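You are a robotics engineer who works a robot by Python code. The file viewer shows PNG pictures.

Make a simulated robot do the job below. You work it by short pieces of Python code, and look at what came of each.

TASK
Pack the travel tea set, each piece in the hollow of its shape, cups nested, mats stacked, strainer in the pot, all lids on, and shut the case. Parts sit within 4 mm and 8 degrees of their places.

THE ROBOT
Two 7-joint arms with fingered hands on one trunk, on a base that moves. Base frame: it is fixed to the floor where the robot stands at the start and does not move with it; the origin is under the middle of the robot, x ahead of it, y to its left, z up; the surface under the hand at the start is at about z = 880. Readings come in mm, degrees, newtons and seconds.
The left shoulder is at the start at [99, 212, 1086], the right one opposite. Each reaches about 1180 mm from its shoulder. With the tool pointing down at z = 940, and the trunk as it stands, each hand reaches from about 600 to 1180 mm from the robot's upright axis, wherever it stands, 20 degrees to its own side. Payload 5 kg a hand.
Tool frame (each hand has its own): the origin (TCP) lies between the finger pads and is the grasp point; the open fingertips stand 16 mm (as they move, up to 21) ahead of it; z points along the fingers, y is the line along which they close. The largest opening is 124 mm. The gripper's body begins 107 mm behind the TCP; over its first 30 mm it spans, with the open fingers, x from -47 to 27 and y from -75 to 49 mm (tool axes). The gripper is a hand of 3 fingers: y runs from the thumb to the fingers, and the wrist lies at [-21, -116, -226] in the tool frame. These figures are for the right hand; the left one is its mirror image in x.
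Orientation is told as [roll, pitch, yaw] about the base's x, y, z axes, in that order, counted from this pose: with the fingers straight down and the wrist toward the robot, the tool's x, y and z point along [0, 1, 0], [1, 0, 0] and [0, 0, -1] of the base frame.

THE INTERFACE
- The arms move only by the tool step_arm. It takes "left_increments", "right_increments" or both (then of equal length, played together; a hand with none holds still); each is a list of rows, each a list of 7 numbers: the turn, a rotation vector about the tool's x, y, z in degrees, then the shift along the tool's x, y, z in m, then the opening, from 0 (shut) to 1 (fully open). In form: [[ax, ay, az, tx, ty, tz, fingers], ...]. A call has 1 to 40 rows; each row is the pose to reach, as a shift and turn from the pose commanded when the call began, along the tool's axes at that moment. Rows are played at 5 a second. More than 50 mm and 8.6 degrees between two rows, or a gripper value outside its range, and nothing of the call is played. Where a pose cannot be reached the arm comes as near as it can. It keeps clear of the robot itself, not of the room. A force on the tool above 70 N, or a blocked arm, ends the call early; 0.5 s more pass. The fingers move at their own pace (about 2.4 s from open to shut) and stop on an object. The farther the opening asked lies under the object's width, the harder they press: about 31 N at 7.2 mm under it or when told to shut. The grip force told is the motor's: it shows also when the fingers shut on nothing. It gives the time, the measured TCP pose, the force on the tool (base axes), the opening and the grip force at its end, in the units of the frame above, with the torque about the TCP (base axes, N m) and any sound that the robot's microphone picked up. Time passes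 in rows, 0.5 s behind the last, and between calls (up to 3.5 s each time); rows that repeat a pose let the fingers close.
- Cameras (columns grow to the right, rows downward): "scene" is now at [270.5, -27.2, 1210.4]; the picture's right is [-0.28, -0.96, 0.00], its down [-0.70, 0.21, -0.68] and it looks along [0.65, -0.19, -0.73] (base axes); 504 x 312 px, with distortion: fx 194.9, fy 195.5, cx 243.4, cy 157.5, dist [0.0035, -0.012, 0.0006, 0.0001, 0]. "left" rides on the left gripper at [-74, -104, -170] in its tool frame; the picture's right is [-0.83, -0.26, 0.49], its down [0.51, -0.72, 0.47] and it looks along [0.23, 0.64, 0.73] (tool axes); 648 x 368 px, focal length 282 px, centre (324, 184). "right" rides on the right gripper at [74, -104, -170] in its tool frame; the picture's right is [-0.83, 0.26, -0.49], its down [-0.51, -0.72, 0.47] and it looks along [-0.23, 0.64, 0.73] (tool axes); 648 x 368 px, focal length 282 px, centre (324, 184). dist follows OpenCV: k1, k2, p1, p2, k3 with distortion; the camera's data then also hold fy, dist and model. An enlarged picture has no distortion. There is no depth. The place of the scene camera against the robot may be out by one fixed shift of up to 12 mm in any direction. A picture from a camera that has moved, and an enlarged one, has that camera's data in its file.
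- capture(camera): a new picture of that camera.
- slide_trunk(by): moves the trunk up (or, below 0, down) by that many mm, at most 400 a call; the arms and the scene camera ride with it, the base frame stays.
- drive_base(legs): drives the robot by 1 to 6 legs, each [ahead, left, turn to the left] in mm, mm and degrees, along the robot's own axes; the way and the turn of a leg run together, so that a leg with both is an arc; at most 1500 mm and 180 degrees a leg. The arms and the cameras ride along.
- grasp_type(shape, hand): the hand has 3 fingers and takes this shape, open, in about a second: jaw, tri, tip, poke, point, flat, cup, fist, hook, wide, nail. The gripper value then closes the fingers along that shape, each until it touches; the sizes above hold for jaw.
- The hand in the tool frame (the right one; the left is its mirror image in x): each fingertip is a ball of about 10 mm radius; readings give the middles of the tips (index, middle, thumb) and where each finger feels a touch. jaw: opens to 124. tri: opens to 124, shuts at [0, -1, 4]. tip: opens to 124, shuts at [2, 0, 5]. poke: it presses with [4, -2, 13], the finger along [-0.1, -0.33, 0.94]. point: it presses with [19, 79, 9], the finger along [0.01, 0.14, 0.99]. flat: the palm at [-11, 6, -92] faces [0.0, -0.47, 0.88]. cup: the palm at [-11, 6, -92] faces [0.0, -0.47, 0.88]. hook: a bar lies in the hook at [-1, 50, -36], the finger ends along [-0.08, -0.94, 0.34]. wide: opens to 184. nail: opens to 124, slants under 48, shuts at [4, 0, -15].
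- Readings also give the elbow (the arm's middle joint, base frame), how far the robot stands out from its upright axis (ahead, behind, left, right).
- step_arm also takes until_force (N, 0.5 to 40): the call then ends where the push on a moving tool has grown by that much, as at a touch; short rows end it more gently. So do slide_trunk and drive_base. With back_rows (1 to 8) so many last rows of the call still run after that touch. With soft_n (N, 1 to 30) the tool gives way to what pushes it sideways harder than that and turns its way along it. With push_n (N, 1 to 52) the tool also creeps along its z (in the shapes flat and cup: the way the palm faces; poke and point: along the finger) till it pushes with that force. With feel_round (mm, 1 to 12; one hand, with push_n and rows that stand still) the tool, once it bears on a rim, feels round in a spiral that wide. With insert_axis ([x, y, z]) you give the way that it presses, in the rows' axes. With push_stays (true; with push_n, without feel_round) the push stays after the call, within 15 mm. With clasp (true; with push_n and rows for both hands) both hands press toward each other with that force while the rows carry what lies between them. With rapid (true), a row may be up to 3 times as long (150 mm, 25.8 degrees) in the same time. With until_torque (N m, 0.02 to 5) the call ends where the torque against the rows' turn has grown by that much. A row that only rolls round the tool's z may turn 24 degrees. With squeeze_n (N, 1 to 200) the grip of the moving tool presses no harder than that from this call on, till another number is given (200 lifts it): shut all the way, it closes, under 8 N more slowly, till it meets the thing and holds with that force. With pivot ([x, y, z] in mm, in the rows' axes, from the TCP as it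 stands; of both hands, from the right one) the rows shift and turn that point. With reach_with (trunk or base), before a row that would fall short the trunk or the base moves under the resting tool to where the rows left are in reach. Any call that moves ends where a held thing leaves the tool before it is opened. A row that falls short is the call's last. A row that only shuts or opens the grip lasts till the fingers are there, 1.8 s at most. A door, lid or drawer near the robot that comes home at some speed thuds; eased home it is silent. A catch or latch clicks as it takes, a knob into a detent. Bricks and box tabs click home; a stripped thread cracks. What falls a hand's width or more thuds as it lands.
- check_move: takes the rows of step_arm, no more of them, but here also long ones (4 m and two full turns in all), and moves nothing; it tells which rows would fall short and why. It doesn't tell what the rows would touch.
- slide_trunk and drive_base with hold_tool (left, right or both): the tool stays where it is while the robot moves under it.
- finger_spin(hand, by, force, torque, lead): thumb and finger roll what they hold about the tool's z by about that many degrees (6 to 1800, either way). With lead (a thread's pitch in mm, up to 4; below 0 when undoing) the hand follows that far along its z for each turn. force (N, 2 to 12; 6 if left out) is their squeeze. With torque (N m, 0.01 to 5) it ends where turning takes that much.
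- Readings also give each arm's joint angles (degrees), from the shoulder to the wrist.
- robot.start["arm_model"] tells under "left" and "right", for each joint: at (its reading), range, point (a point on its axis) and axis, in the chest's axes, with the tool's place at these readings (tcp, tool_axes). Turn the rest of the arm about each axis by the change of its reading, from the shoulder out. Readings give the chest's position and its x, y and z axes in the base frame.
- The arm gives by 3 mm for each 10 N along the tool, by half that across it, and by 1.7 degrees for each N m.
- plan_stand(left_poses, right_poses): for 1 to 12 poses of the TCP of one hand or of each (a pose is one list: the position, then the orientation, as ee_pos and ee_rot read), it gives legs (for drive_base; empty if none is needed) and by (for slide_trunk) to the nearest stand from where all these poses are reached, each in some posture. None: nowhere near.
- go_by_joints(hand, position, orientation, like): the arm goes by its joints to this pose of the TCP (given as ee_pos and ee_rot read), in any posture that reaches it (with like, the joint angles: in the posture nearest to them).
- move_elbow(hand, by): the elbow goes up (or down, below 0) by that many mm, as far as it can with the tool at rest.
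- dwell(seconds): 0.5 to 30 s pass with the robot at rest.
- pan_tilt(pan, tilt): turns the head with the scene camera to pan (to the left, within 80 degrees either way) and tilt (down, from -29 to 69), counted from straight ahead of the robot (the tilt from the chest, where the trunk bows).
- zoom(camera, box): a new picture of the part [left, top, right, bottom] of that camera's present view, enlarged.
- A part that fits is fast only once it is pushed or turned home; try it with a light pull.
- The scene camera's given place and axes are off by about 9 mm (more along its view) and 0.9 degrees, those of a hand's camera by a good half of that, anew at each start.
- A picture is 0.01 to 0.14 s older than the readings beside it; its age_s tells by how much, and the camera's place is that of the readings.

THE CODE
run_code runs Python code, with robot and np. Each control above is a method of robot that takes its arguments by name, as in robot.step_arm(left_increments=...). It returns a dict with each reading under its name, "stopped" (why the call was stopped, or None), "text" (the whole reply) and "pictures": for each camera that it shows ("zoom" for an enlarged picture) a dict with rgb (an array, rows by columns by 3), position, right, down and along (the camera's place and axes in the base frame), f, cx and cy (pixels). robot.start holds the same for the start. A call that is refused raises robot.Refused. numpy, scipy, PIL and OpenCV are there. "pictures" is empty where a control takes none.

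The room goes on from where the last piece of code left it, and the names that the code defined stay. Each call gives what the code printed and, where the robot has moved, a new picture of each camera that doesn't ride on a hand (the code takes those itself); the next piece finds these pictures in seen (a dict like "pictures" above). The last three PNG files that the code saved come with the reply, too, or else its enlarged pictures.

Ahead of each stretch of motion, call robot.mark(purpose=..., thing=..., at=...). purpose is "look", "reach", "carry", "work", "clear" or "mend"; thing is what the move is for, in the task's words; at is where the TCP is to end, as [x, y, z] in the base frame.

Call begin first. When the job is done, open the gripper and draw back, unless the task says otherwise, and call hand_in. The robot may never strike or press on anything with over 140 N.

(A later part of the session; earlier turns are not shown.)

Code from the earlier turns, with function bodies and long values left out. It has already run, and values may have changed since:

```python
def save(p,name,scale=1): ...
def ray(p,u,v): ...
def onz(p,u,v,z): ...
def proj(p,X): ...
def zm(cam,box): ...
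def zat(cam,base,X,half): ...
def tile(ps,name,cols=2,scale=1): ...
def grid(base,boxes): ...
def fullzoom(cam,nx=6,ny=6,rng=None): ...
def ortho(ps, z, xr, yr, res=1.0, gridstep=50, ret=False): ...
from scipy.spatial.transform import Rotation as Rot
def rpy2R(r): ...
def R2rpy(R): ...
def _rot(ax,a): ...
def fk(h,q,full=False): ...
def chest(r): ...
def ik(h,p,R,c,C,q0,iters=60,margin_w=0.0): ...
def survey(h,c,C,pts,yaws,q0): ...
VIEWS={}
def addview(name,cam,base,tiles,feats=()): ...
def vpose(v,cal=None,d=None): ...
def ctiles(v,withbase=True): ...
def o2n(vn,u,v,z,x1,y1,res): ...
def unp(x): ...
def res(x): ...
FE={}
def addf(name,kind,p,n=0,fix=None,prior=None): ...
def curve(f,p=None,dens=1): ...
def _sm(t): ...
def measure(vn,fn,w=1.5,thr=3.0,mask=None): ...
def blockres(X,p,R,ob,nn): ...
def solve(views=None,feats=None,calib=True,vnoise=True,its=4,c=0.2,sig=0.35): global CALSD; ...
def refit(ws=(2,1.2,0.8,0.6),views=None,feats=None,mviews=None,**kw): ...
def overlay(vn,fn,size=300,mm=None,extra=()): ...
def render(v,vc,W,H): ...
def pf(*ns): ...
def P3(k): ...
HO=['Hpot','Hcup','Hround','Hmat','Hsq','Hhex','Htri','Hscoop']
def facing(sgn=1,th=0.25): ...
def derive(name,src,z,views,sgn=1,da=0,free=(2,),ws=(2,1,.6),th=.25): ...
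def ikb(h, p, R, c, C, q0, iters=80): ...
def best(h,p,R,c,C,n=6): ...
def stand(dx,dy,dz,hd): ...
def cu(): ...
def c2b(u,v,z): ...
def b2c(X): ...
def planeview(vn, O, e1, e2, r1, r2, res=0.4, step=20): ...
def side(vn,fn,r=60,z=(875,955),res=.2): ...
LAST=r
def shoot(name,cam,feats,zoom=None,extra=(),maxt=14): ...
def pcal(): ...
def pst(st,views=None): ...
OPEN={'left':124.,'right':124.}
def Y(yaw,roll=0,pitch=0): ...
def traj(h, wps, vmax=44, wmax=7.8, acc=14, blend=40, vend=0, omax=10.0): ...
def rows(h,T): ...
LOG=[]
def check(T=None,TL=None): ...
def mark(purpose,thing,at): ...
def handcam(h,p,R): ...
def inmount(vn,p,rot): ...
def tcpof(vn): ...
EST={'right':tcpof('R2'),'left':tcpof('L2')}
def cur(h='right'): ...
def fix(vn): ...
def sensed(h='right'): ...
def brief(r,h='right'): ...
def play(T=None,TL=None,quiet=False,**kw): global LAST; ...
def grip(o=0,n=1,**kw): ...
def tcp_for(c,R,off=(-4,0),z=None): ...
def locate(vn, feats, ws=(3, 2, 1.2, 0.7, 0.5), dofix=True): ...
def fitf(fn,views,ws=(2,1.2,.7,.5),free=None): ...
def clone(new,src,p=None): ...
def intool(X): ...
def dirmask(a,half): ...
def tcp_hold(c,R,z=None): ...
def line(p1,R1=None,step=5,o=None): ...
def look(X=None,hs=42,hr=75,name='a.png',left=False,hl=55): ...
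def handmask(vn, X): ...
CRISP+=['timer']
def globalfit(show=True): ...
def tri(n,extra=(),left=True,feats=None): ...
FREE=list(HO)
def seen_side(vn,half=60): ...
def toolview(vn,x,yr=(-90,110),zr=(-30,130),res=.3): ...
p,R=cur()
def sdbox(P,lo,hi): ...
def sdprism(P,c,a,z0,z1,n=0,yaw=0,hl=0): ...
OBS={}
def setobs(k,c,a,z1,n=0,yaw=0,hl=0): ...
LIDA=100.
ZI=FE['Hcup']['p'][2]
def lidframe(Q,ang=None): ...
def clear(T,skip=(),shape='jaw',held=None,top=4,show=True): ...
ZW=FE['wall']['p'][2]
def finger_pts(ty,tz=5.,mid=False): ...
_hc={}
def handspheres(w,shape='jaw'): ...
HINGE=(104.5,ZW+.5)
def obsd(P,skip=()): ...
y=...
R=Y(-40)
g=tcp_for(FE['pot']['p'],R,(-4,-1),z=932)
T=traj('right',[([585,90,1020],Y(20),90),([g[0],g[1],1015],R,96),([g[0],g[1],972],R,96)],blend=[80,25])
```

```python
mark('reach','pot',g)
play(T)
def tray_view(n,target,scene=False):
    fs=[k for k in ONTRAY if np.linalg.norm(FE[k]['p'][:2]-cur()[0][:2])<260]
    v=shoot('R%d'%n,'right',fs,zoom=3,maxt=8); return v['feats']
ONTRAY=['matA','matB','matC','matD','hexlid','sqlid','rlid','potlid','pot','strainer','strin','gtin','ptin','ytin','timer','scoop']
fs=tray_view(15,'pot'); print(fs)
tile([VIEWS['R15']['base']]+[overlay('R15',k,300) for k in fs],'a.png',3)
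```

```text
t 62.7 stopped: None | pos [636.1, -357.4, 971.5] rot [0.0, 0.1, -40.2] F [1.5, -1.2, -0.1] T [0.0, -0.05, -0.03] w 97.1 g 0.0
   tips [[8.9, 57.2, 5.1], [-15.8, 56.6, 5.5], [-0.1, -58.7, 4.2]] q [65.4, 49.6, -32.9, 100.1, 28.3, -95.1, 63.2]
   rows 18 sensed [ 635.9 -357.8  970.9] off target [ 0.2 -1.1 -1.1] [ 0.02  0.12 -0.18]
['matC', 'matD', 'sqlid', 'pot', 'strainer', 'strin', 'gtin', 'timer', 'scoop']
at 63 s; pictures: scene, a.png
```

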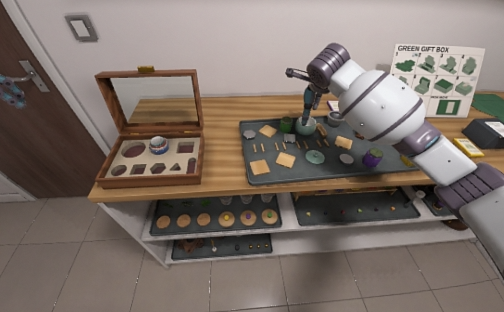

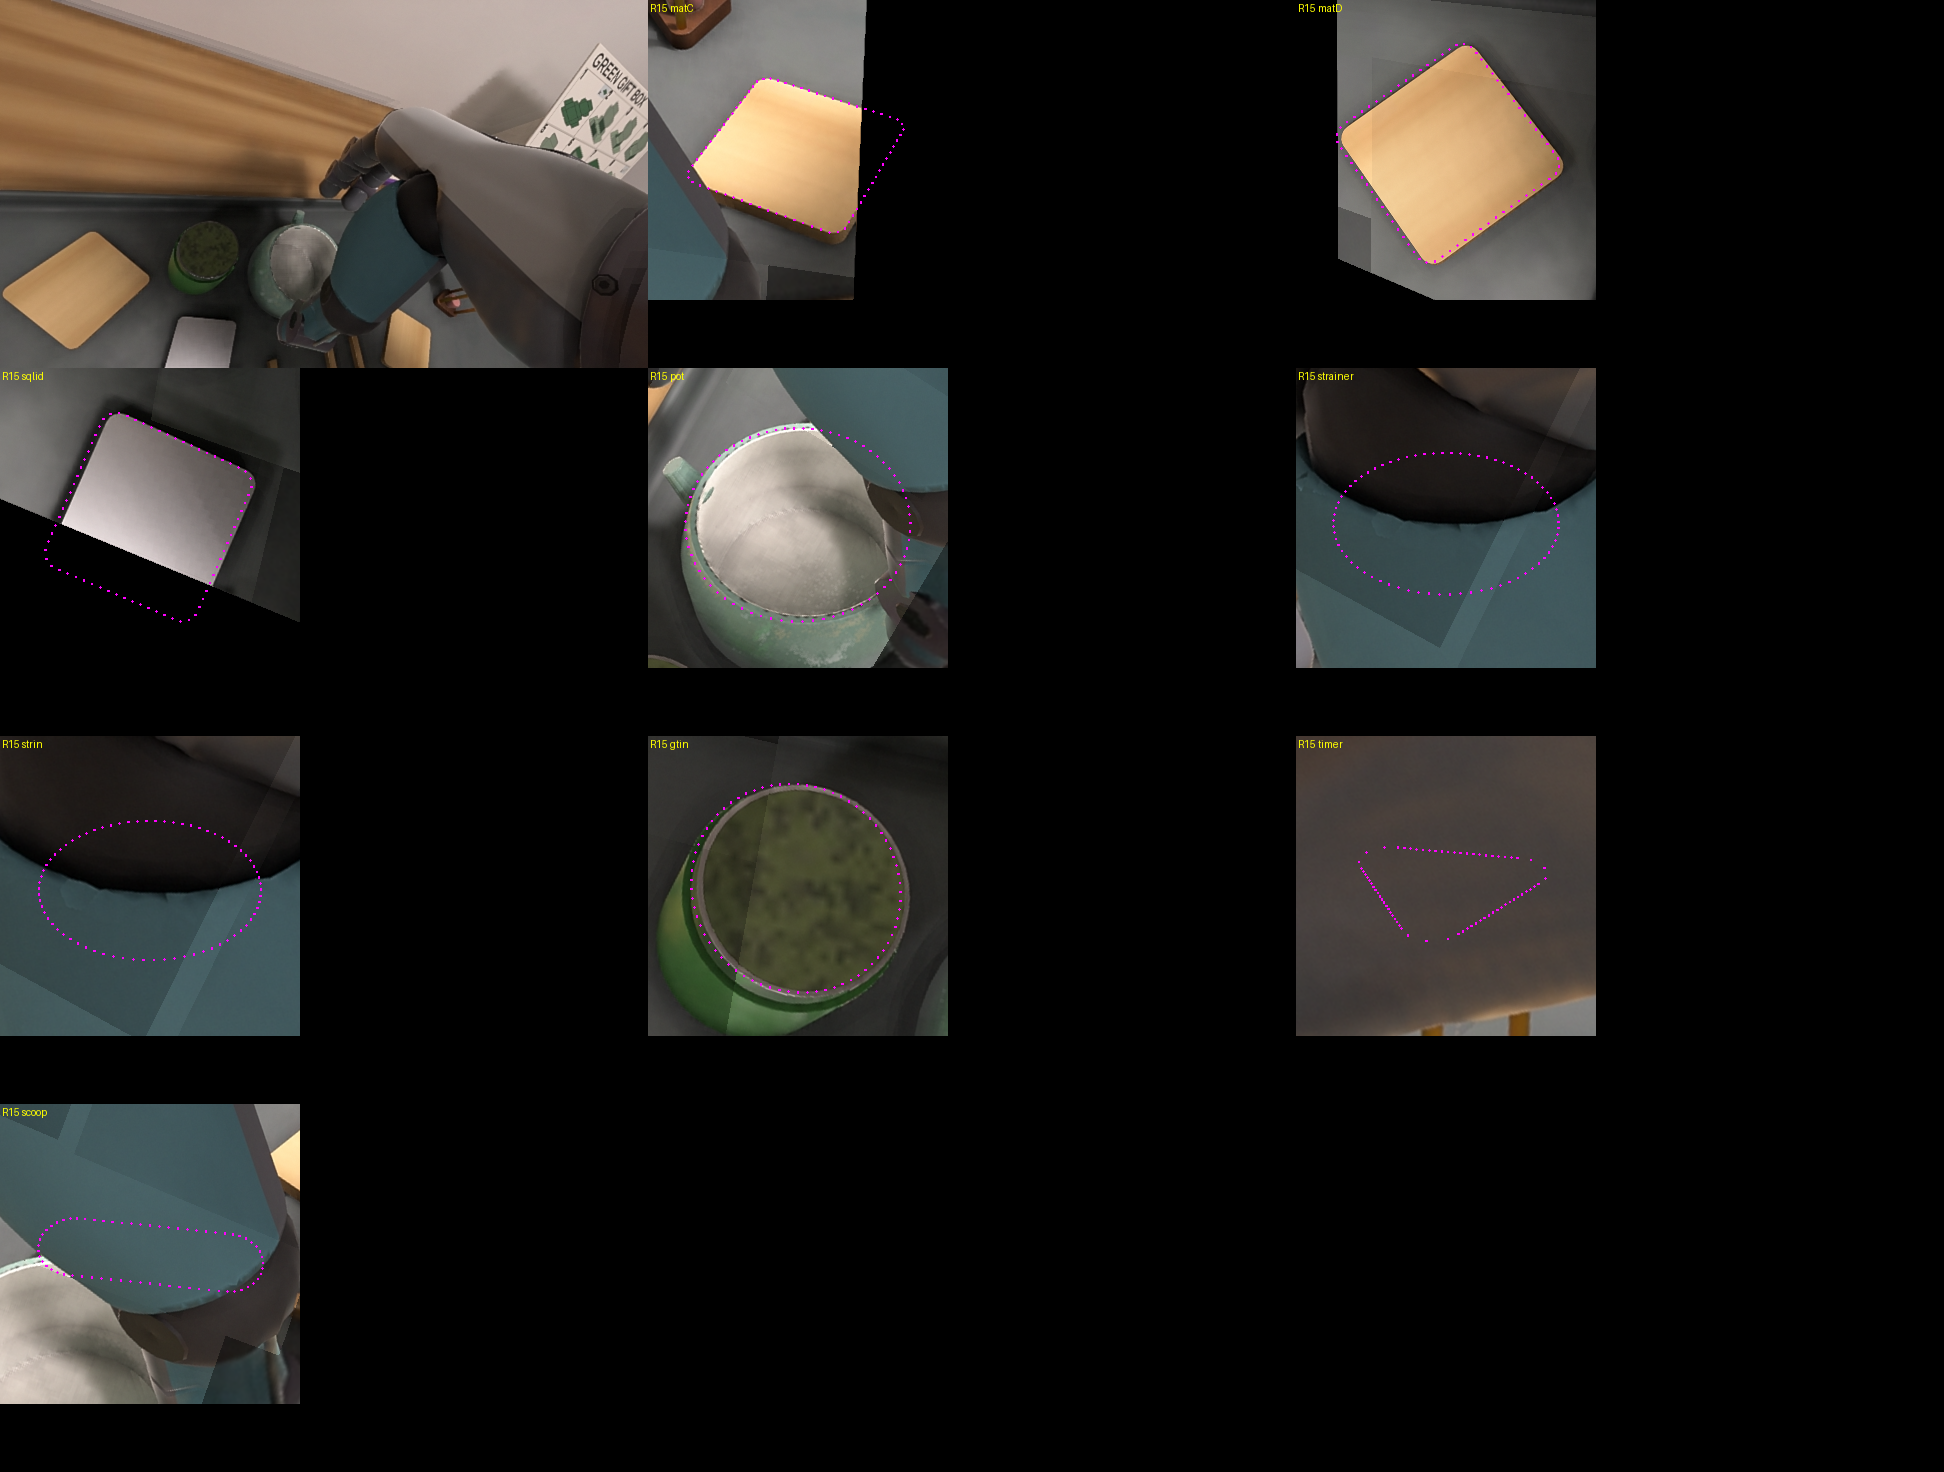

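```python
SHAPE='jaw'
_shoot0=shoot
def occl(v,X):
    if 'hs' not in v: return np.zeros(len(X),bool)
    p=vpose(v)[0]; P,r=v['hs']; d=X-p; L=np.linalg.norm(d,axis=1); d=d/L[:,None]; q=P-p; t=np.clip(d@q.T,0,L[:,None]-1)
    return ((q*q).sum(1)[None]-2*t*(d@q.T)+t*t<(r[None]+1.)**2).any(1)
def shoot(name,cam,feats,zoom=None,extra=(),maxt=14):
    p,R=cur(); S=handspheres(LAST['right_gripper_width'],SHAPE)
    if cam=='right': S=np.vstack([S[:-5],[[-10,20,-115,36],[-15,-60,-165,40]]])
    hs=(p+S[:,:3]@R.T,S[:,3]); base=robot.capture(camera=cam)['pictures'][cam]; tv=addview(name,cam,base,[],[]); tv['hs']=hs
    feats=[f for f in feats if occl(tv,curve(FE[f])[0]).mean()<0.6]
    v=_shoot0(name,cam,feats,zoom,extra,maxt); v['hs']=hs; return v
_measure0=measure
def measure(vn,fn,w=1.5,thr=3.0,mask=None):
    f=FE[fn]; mk=f.get('mask',{}).get(vn,f.get('mask',{}).get(vn[0],f.get('mask',{}).get('*'))); v=VIEWS[vn]
    _measure0(vn,fn,w,thr,mask=lambda X,N,p:(~occl(v,X))&(True if mk is None else mk(X,N,p)))
def sheet(*pairs,size=300,mm=None,extra=(),cols=4,name='a.png'): tile([overlay(vn,k,size,mm=mm,extra=extra) for vn,k in pairs],name,cols)
locate('R15',['matD','sqlid']); VIEWS['R15']['feats']+=['gtin']
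globalfit(False); fix('R15'); fitf('pot',['R0','R1','S0','S1','S3'],ws=(.6,)); 
R=Y(-40); g=tcp_for(FE['pot']['p'],R,(-4,-1),z=FE['pot']['p'][2]-3.5); print(g)
play(traj('right',[(g,R,None)],acc=10))
r=grip(0,2,squeeze_n=22)
v=shoot('R16','right',['matD','sqlid','gtin','pot'],zoom=3); locate('R16',[k for k in v['feats'] if k in CRISP])
clone('h','pot'); fitf('h',['R16'],free=(0,1),ws=(1,.6)); HOLD=intool(FE['h']['p']); print(HOLD)
sheet(('R16','h'),size=440,mm=55,cols=1)
```

```text
R15 [-0.   -0.04  0.02 -0.17 -0.48 -1.44] matD:72/0.03 sqlid:45/0.03
fix R15 [ 635.89 -356.89  971.64] [ -0.06   0.13 -40.16] was off by [ 0.13 -0.22 -0.36] [ 0.04  0.14 -0.16]
fix R15 [ 635.9  -356.96  971.45] [ -0.06   0.13 -40.16] was off by [ 0.   -0.06 -0.19] [-0.    0.   -0.01]
pot       [ 632.4 -359.2  934.3   34.3] [0.1 0.1 0.1 0. ]
     {'R0': (66, 0.21), 'R1': (70, 0.39), 'S0': (72, 0.23), 'S1': (71, 0.24), 'S3': (70, 0.38)}
[ 635.75079614 -356.80289598  930.79371272]
t 64.1 stopped: None | pos [634.3, -356.9, 931.1] rot [-0.2, 0.1, -40.0] F [0.4, 0.2, -0.8] T [0.02, -0.02, 0.0] w 97.1 g 0.1
   tips [[8.9, 57.2, 5.1], [-15.8, 56.6, 5.5], [-0.1, -58.7, 4.2]] q [63.1, 49.6, -34.2, 99.1, 27.0, -91.6, 64.7]
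   rows 5 sensed [ 635.  -357.1  930.7] off target [-0.8 -0.3 -0.1] [-0.03  0.18 -0.13]
t 65.8 stopped: None | pos [634.2, -356.8, 931.3] rot [-0.1, 0.1, -40.2] F [0.5, -0.2, 0.6] T [0.01, 0.03, -0.03] w 70.9 g 22.3
   tips [[7.4, 43.9, 4.4], [-16.6, 43.5, 5.0], [-0.7, -47.1, 4.1]] q [63.1, 49.6, -34.1, 99.1, 27.0, -91.7, 64.7]
    {'left_mean force': [0.04, -0.1, 0.06], 'right_mean force': [0.06, 0.01, 0.05], 'right_touch': [[9.8, 38.0, 5.8], [-14.0, 37.8, 7.7], [-0.6, -39.1, 6.0]]}
   rows 2 sensed [ 634.8 -357.   930.9] off target [-0.9 -0.2  0.1] [ 0.    0.18 -0.21]
R16 [ 0.02 -0.   -0.01  0.45 -0.4  -0.4 ] matD:62/0.03 sqlid:45/0.02
fix R16 [ 635.32 -357.22  931.39] [ -0.12   0.15 -40.2 ] was off by [-0.43 -0.42  0.59] [ 0.01  0.19 -0.2 ]
h         [ 632.  -360.1  934.3   34.3] [0.1 0.2 0.  0. ]
     {'R16': (35, 0.09)}
[-4.35082948 -0.66936447 -2.89691101]
at 66 s; pictures: scene, a.png
```

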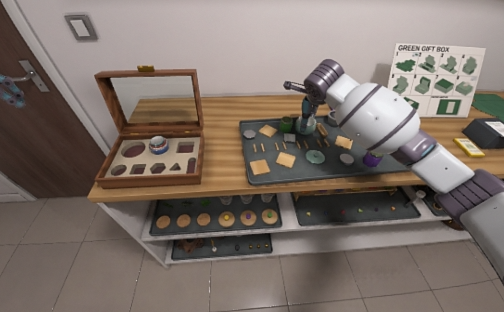

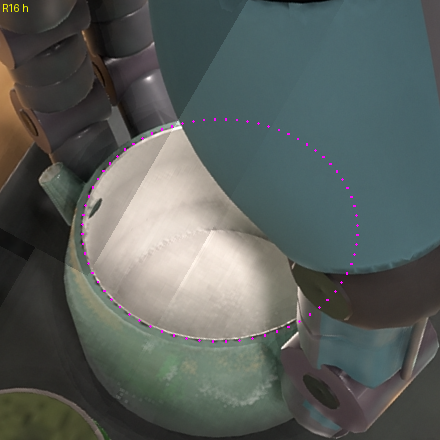

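```python
OBS.pop('pot'); ONTRAY.remove('pot'); FREE.remove('Hcup')
p,_=cur(); R=Y(37); hov=tcp_hold(FE['Hpot']['p'],R,ZI+51+7)
T=traj('right',[([p[0],p[1],1025],None,None),([580,60,1030],Y(15),None),([hov[0],hov[1],1022],R,None),(hov,R,None)],blend=[30,150,35])
clear(T,held=71); check(T)
mark('carry','pot',hov-[0,0,20])
play(T)
def case_view(n,extra=(),upd=True):
    tri(n,extra=extra)
    for c in 'SLR':
        vn=c+str(n); fs=[k for k in VIEWS[vn]['feats'] if k in FREE and k not in BUSY]
        locate(vn,fs,dofix=(c=='R'))
BUSY=['Hpot']; case_view(17,extra=[FE['Hpot']['p'][:3]+d for d in([45,0,0],[-45,0,0],[0,45,0],[0,-45,0])])
clone('h','pot',np.r_[cur()[0]+cur()[1]@HOLD,34.3]); fitf('h',['R17','S17','L17'],free=(0,1,2),ws=(1.5,1,.6)); print(intool(FE['h']['p'])); pf('Hpot')
sheet(('R17','h'),('S17','h'),('L17','h'),size=440,mm=80,extra=['Hpot'],cols=3)
```

```text
clear: [('lid', (2.7, 21, [-19, 72, -42])), ('wallL', (16.8, 21, [12, 46, 15])), ('wallB', (19.3, 21, [-20, 42, 15])), ('scoop', (31.6, 0, [-20, 42, 15]))]
22 rows: every row is in reach
right fingertips at the last pose, as now bent (base frame): [[691.0, 346.0, 954.0], [706.0, 326.0, 954.0], [624.0, 284.0, 955.0]]
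t 70.6 stopped: None | pos [659.2, 311.8, 957.4] rot [-0.1, -0.1, 37.3] F [0.1, -0.2, -1.3] T [-0.02, 0.02, -0.01] w 67.4 g 22.5
   tips [[7.4, 43.9, 4.4], [-16.1, 42.6, 5.3], [1.1, -46.2, 4.3]] q [83.3, 2.5, -57.4, 77.2, 38.1, -74.5, 21.5]
    {'right_touch': [[10.0, 37.6, 6.7], [-14.1, 35.5, 6.6], [-0.2, -39.1, 6.7]]}
   rows 22 sensed [660.  311.7 957.2] off target [-4.1 -0.3 -2.8] [-0.02 -0.06  0.25]
S17 [-0.01 -0.    0.02  0.11 -0.07 -0.21] Hround:72/0.05 Hmat:42/0.09 Hsq:72/0.05 Hhex:78/0.06 Htri:69/0.05 Hscoop:40/0.14
L17 [ 0.04 -0.01  0.   -0.03  0.05 -0.04] Hround:60/0.04 Hmat:40/0.09 Hsq:72/0.03 Hhex:78/0.05 Htri:69/0.05 Hscoop:64/0.09
R17 [ 0.03  0.   -0.01  0.38 -0.69 -0.35] Hround:72/0.04 Hsq:35/0.05
fix R17 [660.77 312.02 957.96] [-0.02 -0.03 37.24] was off by [0.73 0.34 0.72] [ 0.02  0.02 -0.01]
h         [663.2 308.4 961.2  34.3] [0.1 0.1 0.1 0. ]
     {'R17': (31, 0.15), 'S17': (43, 0.3), 'L17': (64, 0.21)}
[-4.39964977 -0.24627843 -3.19079533]
Hpot      [666.2 308.1 904.9  41.6] [0.3 0.3 1.6 0. ]
at 71 s; pictures: scene, a.png
```

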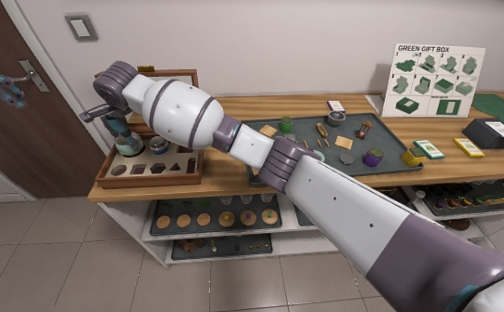

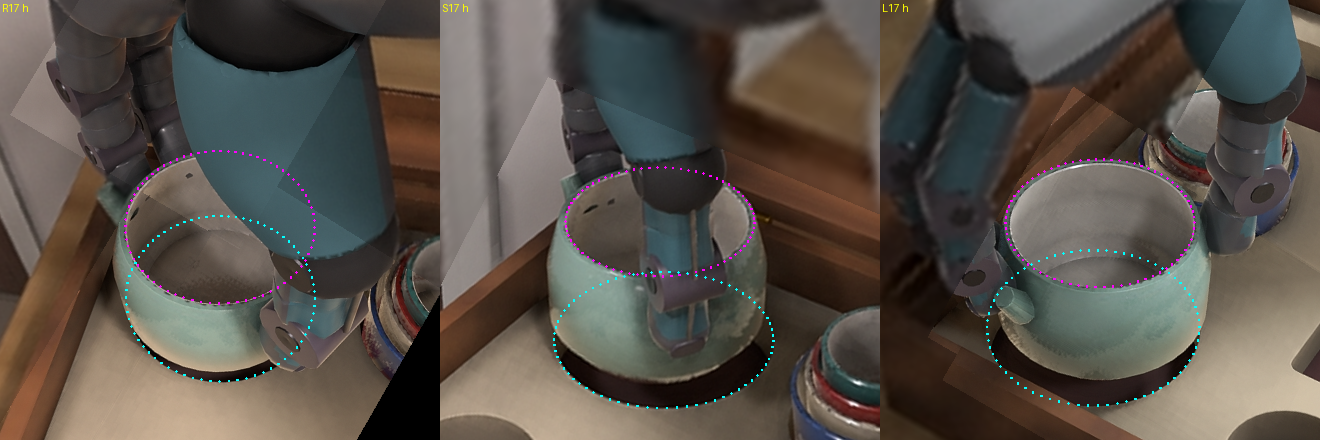

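```python
CMDR={'right':cur()[1].copy(),'left':cur('left')[1].copy()}
def rows(h,T):
    p,R=cur(h); C=CMDR[h]
    return [[*map(float,Rot.from_matrix(R.T@r).as_rotvec(degrees=True)),*map(float,C.T@(q-p)/1000),float(np.clip(o/124,0,1))] for q,r,o in T]
def play(T=None,TL=None,quiet=False,**kw):
    global LAST
    n=max(len(T or []),len(TL or [])); a={}
    if T: T=T+[T[-1]]*(n-len(T)); a['right_increments']=rows('right',T)
    if TL: TL=TL+[TL[-1]]*(n-len(TL)); a['left_increments']=rows('left',TL)
    r=robot.step_arm(**a,**kw); LAST=r
    for h,t in(('right',T),('left',TL)):
        if t:
            OPEN[h]=t[-1][2]; LOG.append((r[h+'_gripper_width'],r[h+'_shape'],r[h+'_fingertips'])); p,R=sensed(h); e=p-t[-1][0]
            C=CMDR[h]@(cur(h)[1].T@t[-1][1]); bad=Rot.from_matrix(C.T@R).magnitude()>np.radians(1.2)
            CMDR[h]=R.copy() if bad else Rot.from_matrix([C,R]).mean([.85,.15]).as_matrix()
            if not quiet: brief(r,h); print('   rows',n,'sensed',p.round(1),'off target',e.round(1),Rot.from_matrix(R@t[-1][1].T).as_rotvec(degrees=True).round(2))
            EST[h]=(t[-1][0].copy(),t[-1][1]) if (r['stopped'] is None and np.linalg.norm(e)<3 and 'push_n' not in kw) else (p,R)
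    return r
HOLD=intool(FE['h']['p'])
for y in(34,37,40):
    R=Y(y)
    for z in(938,941):
        t=tcp_hold(FE['Hpot']['p'],R,z+3.2); print(y,z,end=' '); clear([(t,R,69),(t-2*R[:,1]+[0,0,2],R,79)],top=3)
R=Y(37); tgt=tcp_hold(FE['Hpot']['p'],R,938+3.2)
r=play(line(tgt,R,step=4),until_force=4)
look(cur()[0]-[0,0,5],left=True)
```

```text
34 938 clear: [('lid', (0.9, 0, [-18, 63, -7])), ('wallB', (3.0, 1, [-16, 50, 5])), ('wallL', (3.7, 1, [8, 50, 5]))]
34 941 clear: [('lid', (1.6, 1, [-14, 74, -43])), ('wallL', (4.5, 1, [12, 51, 15])), ('wallB', (5.2, 1, [-16, 50, 5]))]
37 938 clear: [('lid', (0.5, 1, [-19, 74, -43])), ('wallL', (2.8, 1, [8, 50, 5])), ('wallB', (4.1, 1, [-16, 50, 5]))]
37 941 clear: [('lid', (0.9, 1, [-19, 74, -43])), ('wallL', (3.4, 1, [12, 51, 15])), ('wallB', (6.1, 1, [-16, 50, 5]))]
40 938 clear: [('lid', (0.6, 1, [-19, 74, -43])), ('wallL', (2.0, 1, [8, 50, 5])), ('wallB', (5.4, 1, [-16, 50, 5]))]
40 941 clear: [('lid', (1.0, 1, [-19, 74, -43])), ('wallL', (2.4, 1, [12, 51, 15])), ('wallB', (7.2, 1, [-16, 50, 5]))]
t 72.3 stopped: None | pos [664.4, 312.0, 938.3] rot [-0.1, -0.1, 37.2] F [-0.1, -0.1, -0.5] T [0.0, 0.02, 0.0] w 67.4 g 21.9
   tips [[7.4, 43.9, 4.4], [-16.1, 42.6, 5.3], [0.8, -45.5, 3.7]] q [82.4, 2.3, -57.7, 75.8, 37.5, -72.8, 20.9]
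    {'right_touch': [[10.2, 37.8, 5.7], [-13.9, 37.0, 6.8], [-0.8, -38.3, 6.1]]}
   rows 6 sensed [664.7 312.  938.7] off target [0.9 0.2 0.7] [-0.02 -0.07  0.17]
at 72 s; pictures: scene, a.png
```

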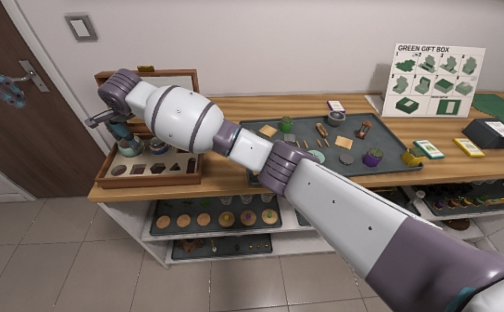

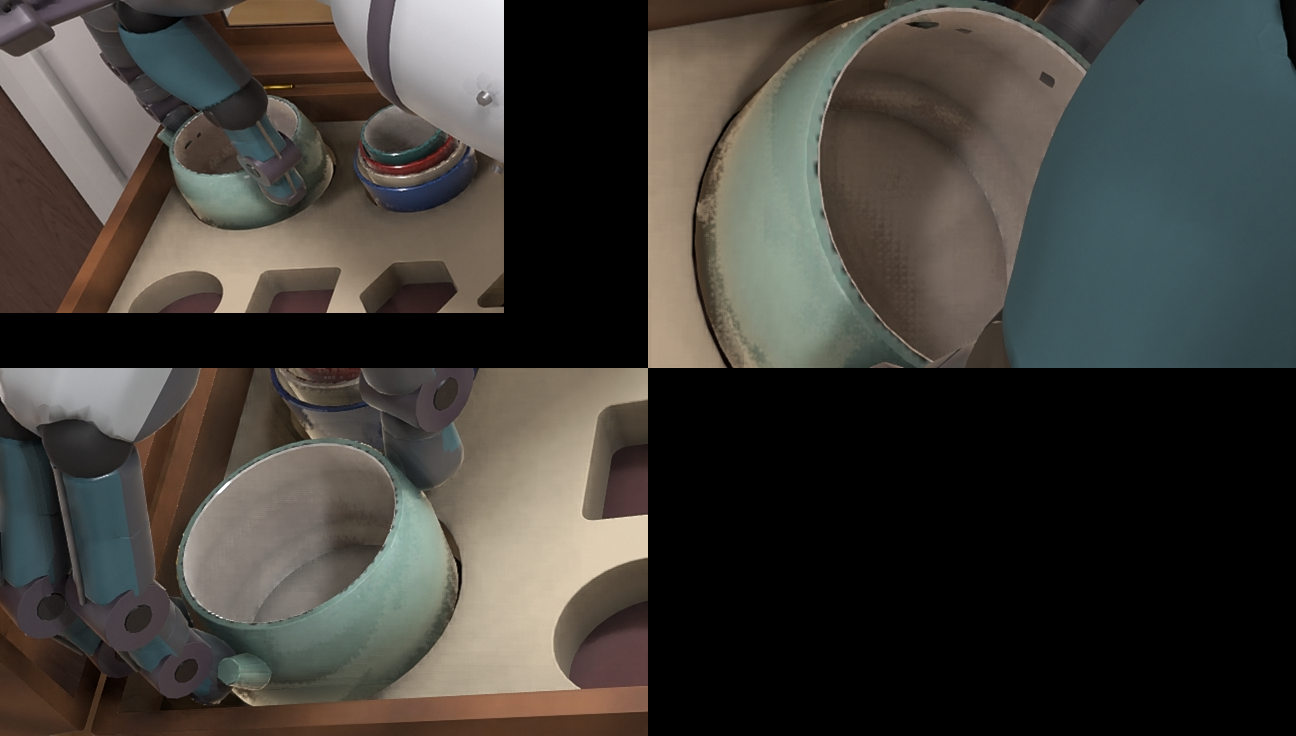

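```python
setobs('potC',FE['Hpot']['p'],36,936.5); setobs('potC2',FE['Hpot']['p'],40,918)
for y in(-10,0,10,20,60,79):
    R=Y(y); t=tcp_for(FE['Hpot']['p'],R,(-4,-1),z=947); print(y,end=' '); clear([(t,R,66),(t,R,84)],skip=('potC','potC2'),top=3)
p,R=cur(); y=R[:,1]; mark('clear','pot',p+[0,0,45])
r=play([(p+[0,0,.5]-0.5*y,R,72),(p+[0,0,1.5]-1.5*y,R,77),(p+[0,0,2.5]-2.5*y,R,81),(p+[0,0,6]-3*y,R,82),(p+[0,0,16]-3*y,R,82),(p+[0,0,30]-4*y,R,82)],quiet=False)
R=Y(10); g=tcp_for(FE['strainer']['p'],R,(-4,-1),z=FE['strainer']['p'][2]+1.5); p,_=cur()
T=traj('right',[([p[0]-25,p[1]-12,1015],Y(33),None),([575,60,1020],Y(20),None),([g[0],g[1],1010],R,90),([g[0],g[1],968],R,90)],blend=[30,120,25]); clear(T); check(T)
```

```text
-10 clear: [('lid', (0.3, 1, [-16, 52, 5])), ('wallB', (2.5, 1, [4, 53, 15])), ('insert', (23.3, 0, [-5, -44, 17]))]
0 clear: [('lid', (-0.4, 1, [-16, 52, 5])), ('wallB', (2.5, 1, [4, 53, 15])), ('insert', (23.3, 0, [-5, -44, 17]))]
10 clear: [('lid', (-0.1, 1, [-16, 52, 5])), ('wallB', (2.9, 1, [-20, 49, 15])), ('wallL', (16.6, 1, [12, 53, 15]))]
20 clear: [('lid', (1.6, 1, [-16, 52, 5])), ('wallB', (2.9, 1, [-20, 49, 15])), ('wallL', (9.7, 1, [12, 53, 15]))]
60 clear: [('wallL', (2.5, 1, [4, 53, 15])), ('cups', (11.6, 1, [-5, -54, 17])), ('cups2', (13.6, 1, [-2, -52, 4]))]
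79 clear: [('wallL', (2.5, 1, [4, 53, 15])), ('cups', (6.5, 1, [-5, -54, 17])), ('cups3', (7.4, 1, [-2, -55, -3]))]
t 74.1 stopped: None | pos [660.6, 308.7, 968.2] rot [-0.1, -0.2, 37.2] F [-0.4, 0.2, 0.0] T [0.02, 0.02, -0.03] w 82.8 g 0.0
   tips [[9.4, 50.3, 5.5], [-16.6, 50.0, 4.6], [-0.3, -52.4, 4.1]] q [84.0, 2.9, -57.4, 77.6, 38.8, -75.0, 21.8]
   rows 6 sensed [660.8 308.6 967.6] off target [ 0.2 -0.8 -0.4] [ 0.04 -0.2   0.21]
clear: [('lid', (11.6, 0, [-19, 75, -44])), ('potC', (23.2, 0, [-12, 48, 15])), ('strainer', (28.7, 23, [-12, 52, 15])), ('wallL', (32.9, 0, [12, 52, 15]))]
24 rows: every row is in reach
right fingertips at the last pose, as now bent (base frame): [[691.0, -483.0, 965.0], [695.0, -508.0, 965.0], [592.0, -510.0, 966.0]]
at 74 s; pictures: scene
```

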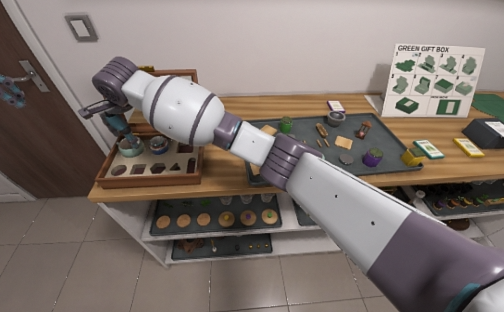

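```python
R=Y(45); g=tcp_for(FE['strainer']['p'],R,(-4,-1),z=FE['strainer']['p'][2]+1.5); p,_=cur()
T=traj('right',[([p[0]-25,p[1]-12,1015],Y(37),None),([575,60,1020],Y(40),None),([g[0],g[1],1010],R,90),([g[0],g[1],966],R,90)],blend=[30,120,25]); clear(T); check(T)
mark('reach','strainer',g); play(T)
FREE.remove('Hpot'); BUSY=[]
def rest_view(n,extra):
    for c,cam,z in(('S','scene',6),('L','left',6)):
        v=shoot(c+str(n),cam,FREE,zoom=z,extra=extra); locate(c+str(n),v['feats'],dofix=False)
def ring(c,r,z): return [np.r_[c[0]+r*np.cos(a),c[1]+r*np.sin(a),z] for a in np.arange(8)*np.pi/4]
rest_view(18,ring(FE['Hpot']['p'],42,935))
clone('potC','pot',np.r_[FE['Hpot']['p'][:2],936.5,34.3]); fitf('potC',['S18','L18'],free=(0,1,2),ws=(1.5,1,.6))
fs=tray_view(18,'strainer'); print(fs); locate('R18',[k for k in fs if k in CRISP])
sheet(('S18','potC'),('L18','potC'),('R18','strainer'),size=420,mm=60,cols=3)
```

```text
clear: [('lid', (11.6, 0, [-19, 75, -44])), ('potC', (23.2, 0, [-12, 48, 15])), ('strainer', (27.1, 23, [-12, 52, 15])), ('wallL', (32.9, 0, [12, 52, 15]))]
24 rows: every row is in reach
right fingertips at the last pose, as now bent (base frame): [[670.0, -459.0, 963.0], [687.0, -477.0, 963.0], [604.0, -538.0, 964.0]]
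t 79.4 stopped: None | pos [640.2, -502.5, 968.0] rot [-0.1, 0.0, 44.8] F [0.5, 0.1, 0.1] T [0.0, 0.0, 0.03] w 90.7 g 0.1
   tips [[8.8, 54.4, 4.6], [-16.0, 54.2, 5.6], [-0.3, -55.5, 3.9]] q [71.0, 56.4, -27.8, 66.2, 87.5, -78.0, -50.5]
   rows 24 sensed [ 640.3 -502.3  968.4] off target [-0.  -0.6  2.4] [-0.12 -0.08 -0.22]
S18 [-0.01 -0.    0.01 -0.   -0.12 -0.1 ] Hround:72/0.05 Hmat:72/0.06 Hsq:72/0.04 Hhex:78/0.04 Htri:69/0.05 Hscoop:40/0.07
L18 [ 0.02 -0.    0.   -0.03 -0.11  0.12] Hround:59/0.03 Hmat:69/0.04 Hsq:72/0.03 Hhex:78/0.03 Htri:69/0.03 Hscoop:64/0.03
potC      [666.9 307.8 936.8  34.3] [0.1 0.1 0.1 0. ]
     {'S18': (69, 0.3), 'L18': (69, 0.25)}
['matC', 'sqlid', 'potlid', 'strainer', 'strin', 'gtin', 'scoop']
R18 [-0.02 -0.01 -0.05 -0.49  0.2   1.17] matC:72/0.02 sqlid:72/0.07 potlid:48/0.04 strainer:47/0.03 strin:54/0.05
fix R18 [ 640.64 -501.93  967.42] [-0.19  0.07 44.79] was off by [ 0.33 -0.22  1.42] [-0.19 -0.08 -0.21]
at 79 s; pictures: scene, a.png
```

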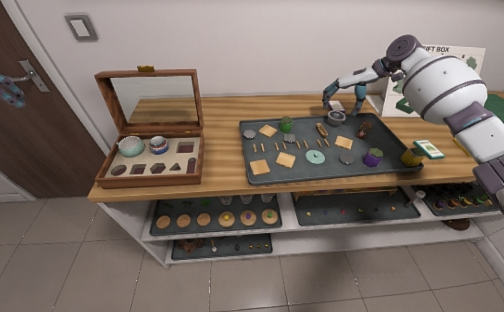

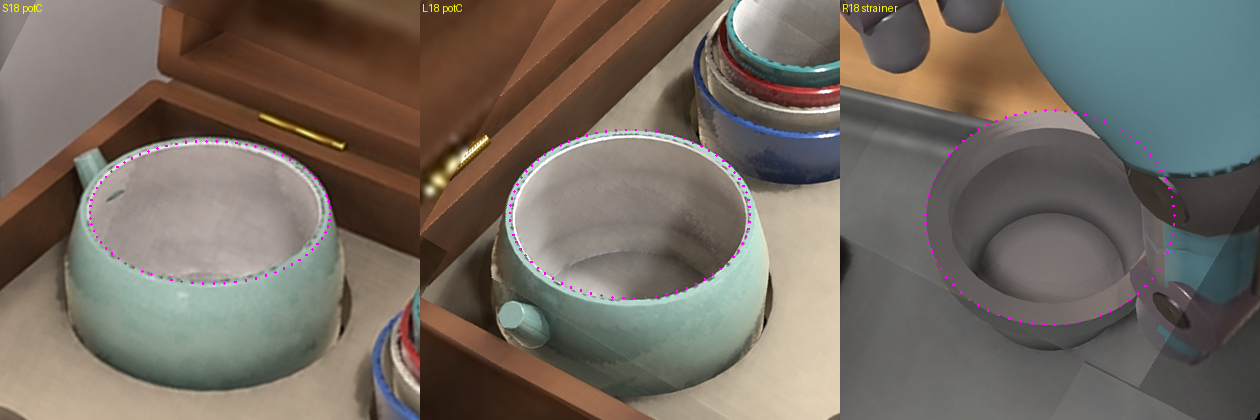

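```python
a=np.radians(82); setobs('spout',FE['potC']['p'][:2]+41*np.array([np.cos(a),np.sin(a)]),5,939,0,82,3)
for y in(0,10,20,27,34,42):
    R=Y(y); t=tcp_for(FE['potC']['p'],R,(-4,-1),z=946.4); print(y,end=' '); clear([(t,R,63),(t-1.5*R[:,1]+[0,0,1],R,78)],skip=('potC','potC2'),top=3)
R=Y(45); g=tcp_for(FE['strainer']['p'],R,(-4,-1),z=FE['strainer']['p'][2]+.5)
play(traj('right',[(g,R,None)],acc=10))
r=grip(0,2,squeeze_n=10)
v=shoot('R19','right',['matC','sqlid','potlid','strainer','strin'],zoom=3); locate('R19',[k for k in v['feats'] if k in('matC','sqlid','potlid')])
clone('h','strin'); fitf('h',['R19'],free=(0,1),ws=(1.5,1,.6)); HOLD=intool(FE['h']['p']); print(HOLD)
sheet(('R19','h'),size=440,mm=55,cols=1)
```

```text
0 clear: [('lid', (2.5, 1, [-16, 49, 5])), ('wallB', (4.0, 1, [4, 50, 15])), ('insert', (22.7, 0, [-5, -42, 17]))]
10 clear: [('lid', (2.8, 1, [-16, 49, 5])), ('wallB', (4.0, 1, [-20, 46, 15])), ('wallL', (18.6, 1, [12, 50, 15]))]
20 clear: [('lid', (4.3, 1, [-16, 49, 5])), ('wallB', (4.4, 1, [-20, 46, 15])), ('wallL', (12.4, 1, [12, 50, 15]))]
27 clear: [('lid', (4.6, 1, [-14, 74, -43])), ('wallB', (5.4, 1, [-20, 46, 15])), ('wallL', (8.9, 1, [12, 50, 15]))]
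34 clear: [('lid', (0.7, 1, [-14, 74, -43])), ('wallL', (6.2, 1, [12, 50, 15])), ('wallB', (7.0, 1, [-20, 46, 15]))]
42 clear: [('lid', (0.8, 1, [-19, 74, -43])), ('spout', (4.0, 0, [8, 42, 5])), ('wallL', (4.2, 1, [12, 50, 15]))]
t 80.6 stopped: None | pos [640.3, -500.5, 928.9] rot [-0.1, 0.0, 45.3] F [-0.1, 0.0, 0.2] T [0.04, 0.01, 0.0] w 90.7 g 0.0
   tips [[8.8, 54.4, 4.6], [-16.0, 54.2, 5.6], [-0.3, -55.5, 3.9]] q [68.7, 55.6, -28.5, 64.7, 88.1, -75.4, -53.1]
   rows 4 sensed [ 640.  -501.1  928.8] off target [-0.3  0.6  0. ] [-0.08 -0.06  0.29]
t 82.5 stopped: None | pos [640.1, -500.6, 928.9] rot [-0.1, 0.0, 45.3] F [-0.3, -0.8, 0.5] T [-0.01, 0.03, 0.0] w 65.5 g 8.7
   tips [[7.4, 38.4, 4.9], [-15.6, 41.5, 5.3], [-0.2, -47.6, 3.6]] q [68.6, 55.6, -28.5, 64.8, 88.1, -75.3, -53.1]
    {'left_mean force': [-0.11, 0.04, 0.22], 'right_mean force': [-0.06, -0.06, -0.16], 'right_touch': [[6.9, 30.9, 5.1], None, [-2.8, -37.8, 4.3]]}
   rows 2 sensed [ 639.9 -501.2  928.8] off target [-0.4  0.5  0.1] [-0.08 -0.07  0.29]
R19 [-0.05  0.   -0.05 -0.3  -0.05  0.74] matC:72/0.03 sqlid:72/0.11 potlid:42/0.05
fix R19 [ 640.03 -501.33  928.03] [-0.16  0.06 45.29] was off by [-0.29  0.38 -0.7 ] [-0.15 -0.07  0.29]
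h         [ 641.1 -506.4  928.2   29.1] [0.1 0.1 0.  0. ]
     {'R19': (35, 0.02)}
[-4.36603896 -2.86516462 -0.18853223]
at 82 s; pictures: scene, a.png
```

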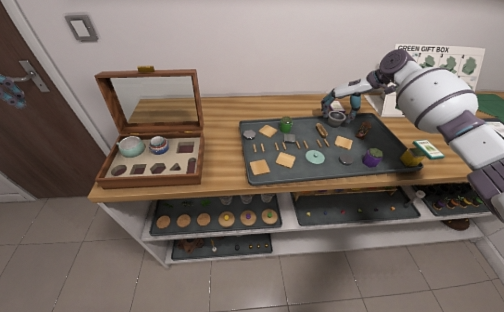

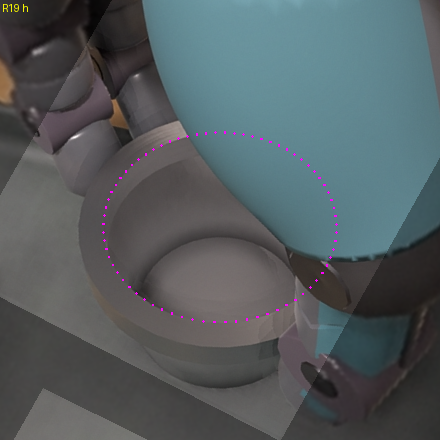

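```python
r=grip(0,1,squeeze_n=15)
v=shoot('R20','right',['matC','sqlid','potlid','strainer','strin'],zoom=3); locate('R20',[k for k in v['feats'] if k in('matC','sqlid','potlid')])
fitf('h',['R20'],free=(0,1),ws=(1.5,1,.6)); HOLD=intool(FE['h']['p']); print(HOLD)
```

```text
t 83.0 stopped: None | pos [640.2, -500.6, 928.7] rot [-0.1, 0.0, 45.3] F [0.3, 0.7, -0.3] T [0.02, -0.02, 0.0] w 61.1 g 15.5
   tips [[8.4, 37.4, 5.2], [-15.8, 38.6, 3.3], [-1.0, -43.8, 3.5]] q [68.6, 55.6, -28.5, 64.7, 88.1, -75.3, -53.1]
    {'left_mean force': [0.24, -0.16, -0.24], 'right_mean force': [-0.11, -0.06, 0.11], 'right_touch': [[7.8, 31.2, 4.7], [-14.6, 32.3, 4.3], [-2.9, -36.1, 3.5]]}
   rows 1 sensed [ 639.9 -501.2  928.6] off target [-0.1  0.1  0.6] [ 0.08 -0.   -0.  ]
R20 [-0.05  0.   -0.05 -0.26  0.03  0.77] matC:72/0.03 sqlid:72/0.10 potlid:42/0.05
fix R20 [ 640.06 -501.39  927.89] [-0.15  0.06 45.29] was off by [ 0.03 -0.07 -0.14] [ 0.01  0.   -0.  ]
h         [ 642.7 -505.9  928.2   29.1] [0.1 0.1 0.  0. ]
     {'R20': (34, 0.11)}
[-4.98858264 -1.34800104 -0.32883964]
at 83 s; pictures: scene, 467_zoom.png, 468_zoom.png, 469_zoom.png
```

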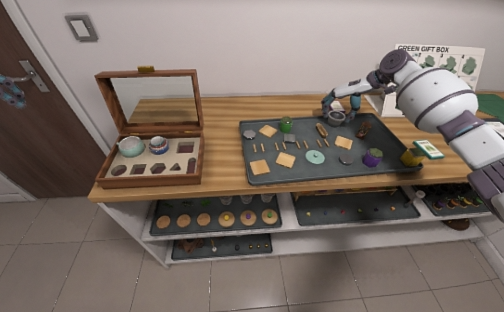

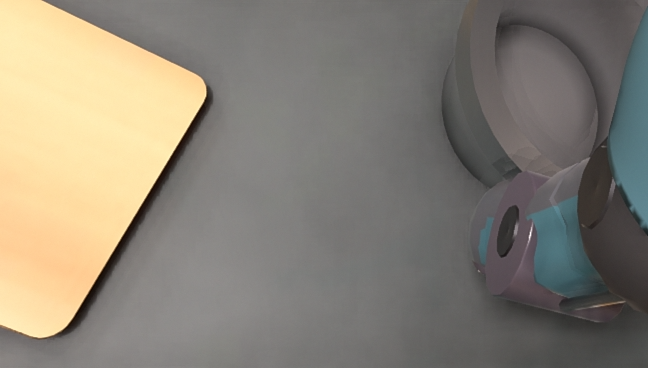

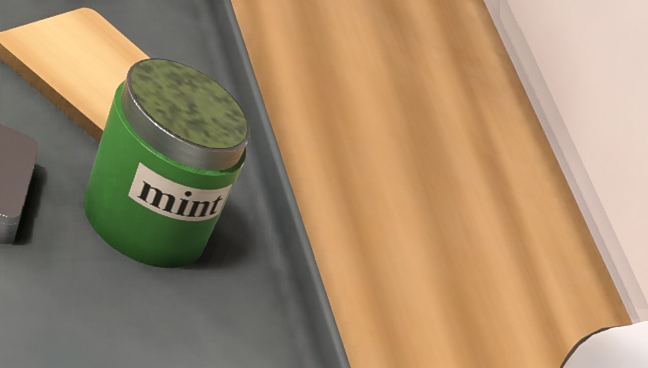

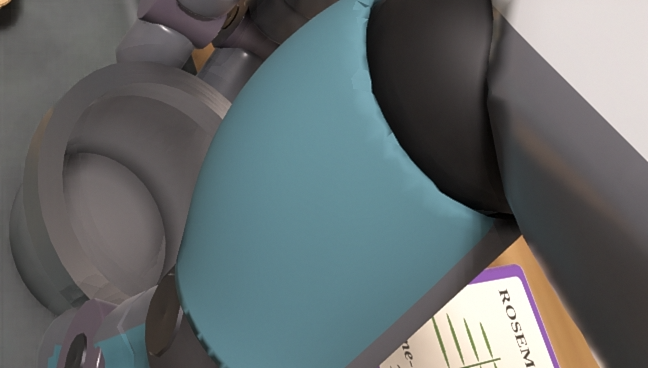

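```python
OBS.pop('strainer'); ONTRAY.remove('strainer'); ONTRAY.remove('strin')
p,_=cur(); R=Y(24); hov=tcp_hold(FE['potC']['p'],R,936.8+45+5)
T=traj('right',[([p[0],p[1],1020],None,None),([575,60,1035],Y(30),None),([hov[0],hov[1],1030],R,None),(hov,R,None)],blend=[35,150,30])
clear(T,held=62); check(T)
mark('carry','strainer',hov-[0,0,41])
play(T)
case_view(21,extra=ring(FE['potC']['p'],38,937)+ring(FE['potC']['p'],38,987))
clone('h','strin',np.r_[cur()[0]+cur()[1]@HOLD,29.1]); fitf('h',['R21','S21','L21'],free=(0,1,2),ws=(1.5,1,.6)); print(intool(FE['h']['p'])); pf('potC')
addf('hb','circ',np.r_[FE['h']['p'][:2],FE['h']['p'][2]-45,25.6])
sheet(('R21','h'),('S21','h'),('L21','h'),size=440,mm=80,extra=['potC','hb'],cols=3)
```

```text
clear: [('lid', (11.2, 24, [-14, 70, -41])), ('potC', (31.4, 24, [-5, -41, 17])), ('tray', (35.5, 0, [5, -41, 17])), ('spout', (36.5, 24, [12, 41, 15]))]
25 rows: every row is in reach
right fingertips at the last pose, as now bent (base frame): [[697.0, 337.0, 984.0], [708.0, 314.0, 985.0], [626.0, 295.0, 985.0]]
t 88.7 stopped: None | pos [666.6, 313.8, 989.0] rot [0.4, -0.1, 23.9] F [-0.1, -0.4, -0.2] T [-0.03, 0.0, -0.02] w 59.5 g 15.0
   tips [[8.4, 37.4, 5.2], [-14.0, 38.9, 4.9], [1.0, -43.9, 3.9]] q [85.9, 1.1, -58.5, 77.7, 32.2, -80.2, 36.5]
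    {'right_touch': [[7.3, 31.1, 4.8], [-13.1, 32.3, 5.1], [-1.8, -37.6, 3.9]]}
   rows 25 sensed [667.4 314.4 988. ] off target [1.3 1.5 1.5] [ 0.52  0.04 -0.06]
S21 [-0.01 -0.01  0.01  0.3   0.06 -0.28] Hround:72/0.07 Hmat:54/0.12 Hsq:72/0.06 Hhex:78/0.06 Htri:69/0.04 Hscoop:40/0.11
L21 [ 0.03 -0.    0.   -0.16 -0.09  0.01] Hround:59/0.04 Hmat:45/0.06 Hsq:72/0.03 Hhex:78/0.05 Htri:69/0.05 Hscoop:64/0.08
R21 [-0.02  0.01 -0.01  0.52  0.21 -0.54] Hround:72/0.04
fix R21 [667.71 314.16 987.94] [ 0.53 -0.2  23.96] was off by [1.56 1.25 1.47] [ 0.56  0.03 -0.04]
h         [668.1 308.7 988.1  29.1] [0.1 0.1 0.1 0. ]
     {'R21': (36, 0.12), 'S21': (41, 0.24), 'L21': (72, 0.26)}
[-5.12184938 -1.83843103 -0.19869578]
potC      [666.9 307.8 936.8  34.3] [0.1 0.1 0.1 0. ]
at 89 s; pictures: scene, a.png
```

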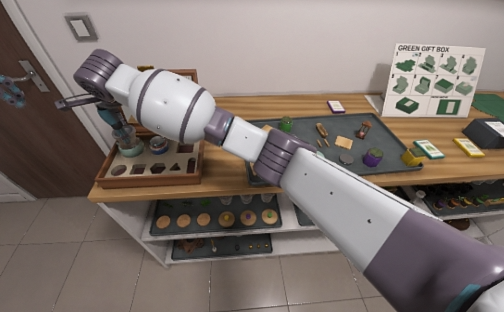

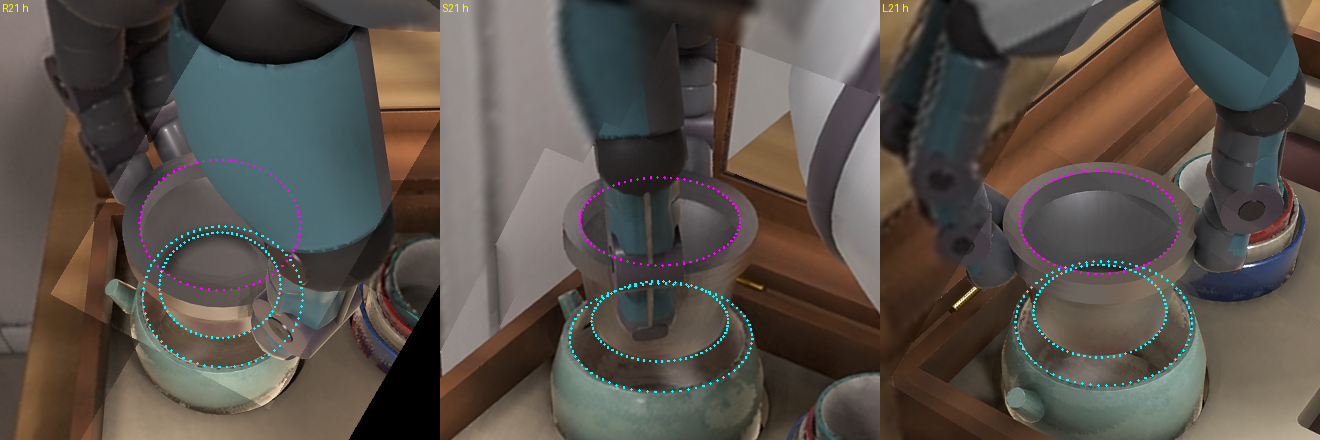

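```python
HOLD=intool(FE['h']['p']); R=Y(24); tgt=tcp_hold(FE['potC']['p'],R,945.8-1)
r=play(line(tgt,R,step=5),until_force=3)
look(cur()[0]-[0,0,5],left=True)
```

```text
t 91.2 stopped: stopped in row 9 (right hand): the force on the tool changed by as much as was asked; the commanded pose now lies on the row's line, as far along as the tool got | pos [665.8, 311.9, 950.0] rot [-0.1, 0.0, 23.7] F [1.5, -0.2, 0.6] T [0.02, 0.0, 0.0] w 59.2 g 14.7
   tips [[9.1, 37.1, 4.9], [-14.0, 38.9, 4.9], [1.0, -43.9, 3.9]] q [83.5, 1.3, -59.5, 77.0, 30.4, -78.1, 36.4]
    {'right_touch': [[7.9, 31.8, 6.0], [-12.5, 31.8, 5.4], [-1.6, -36.5, 4.4]], 'stopped in row 9 (right hand)': "the force on the tool changed by as much as was asked; the commanded pose now lies on the row's line, as far along as the tool got"}
   rows 9 sensed [665.1 311.4 950. ] off target [-1.4 -1.9  5.4] [-0.09  0.06 -0.27]
at 91 s; pictures: scene, a.png
```

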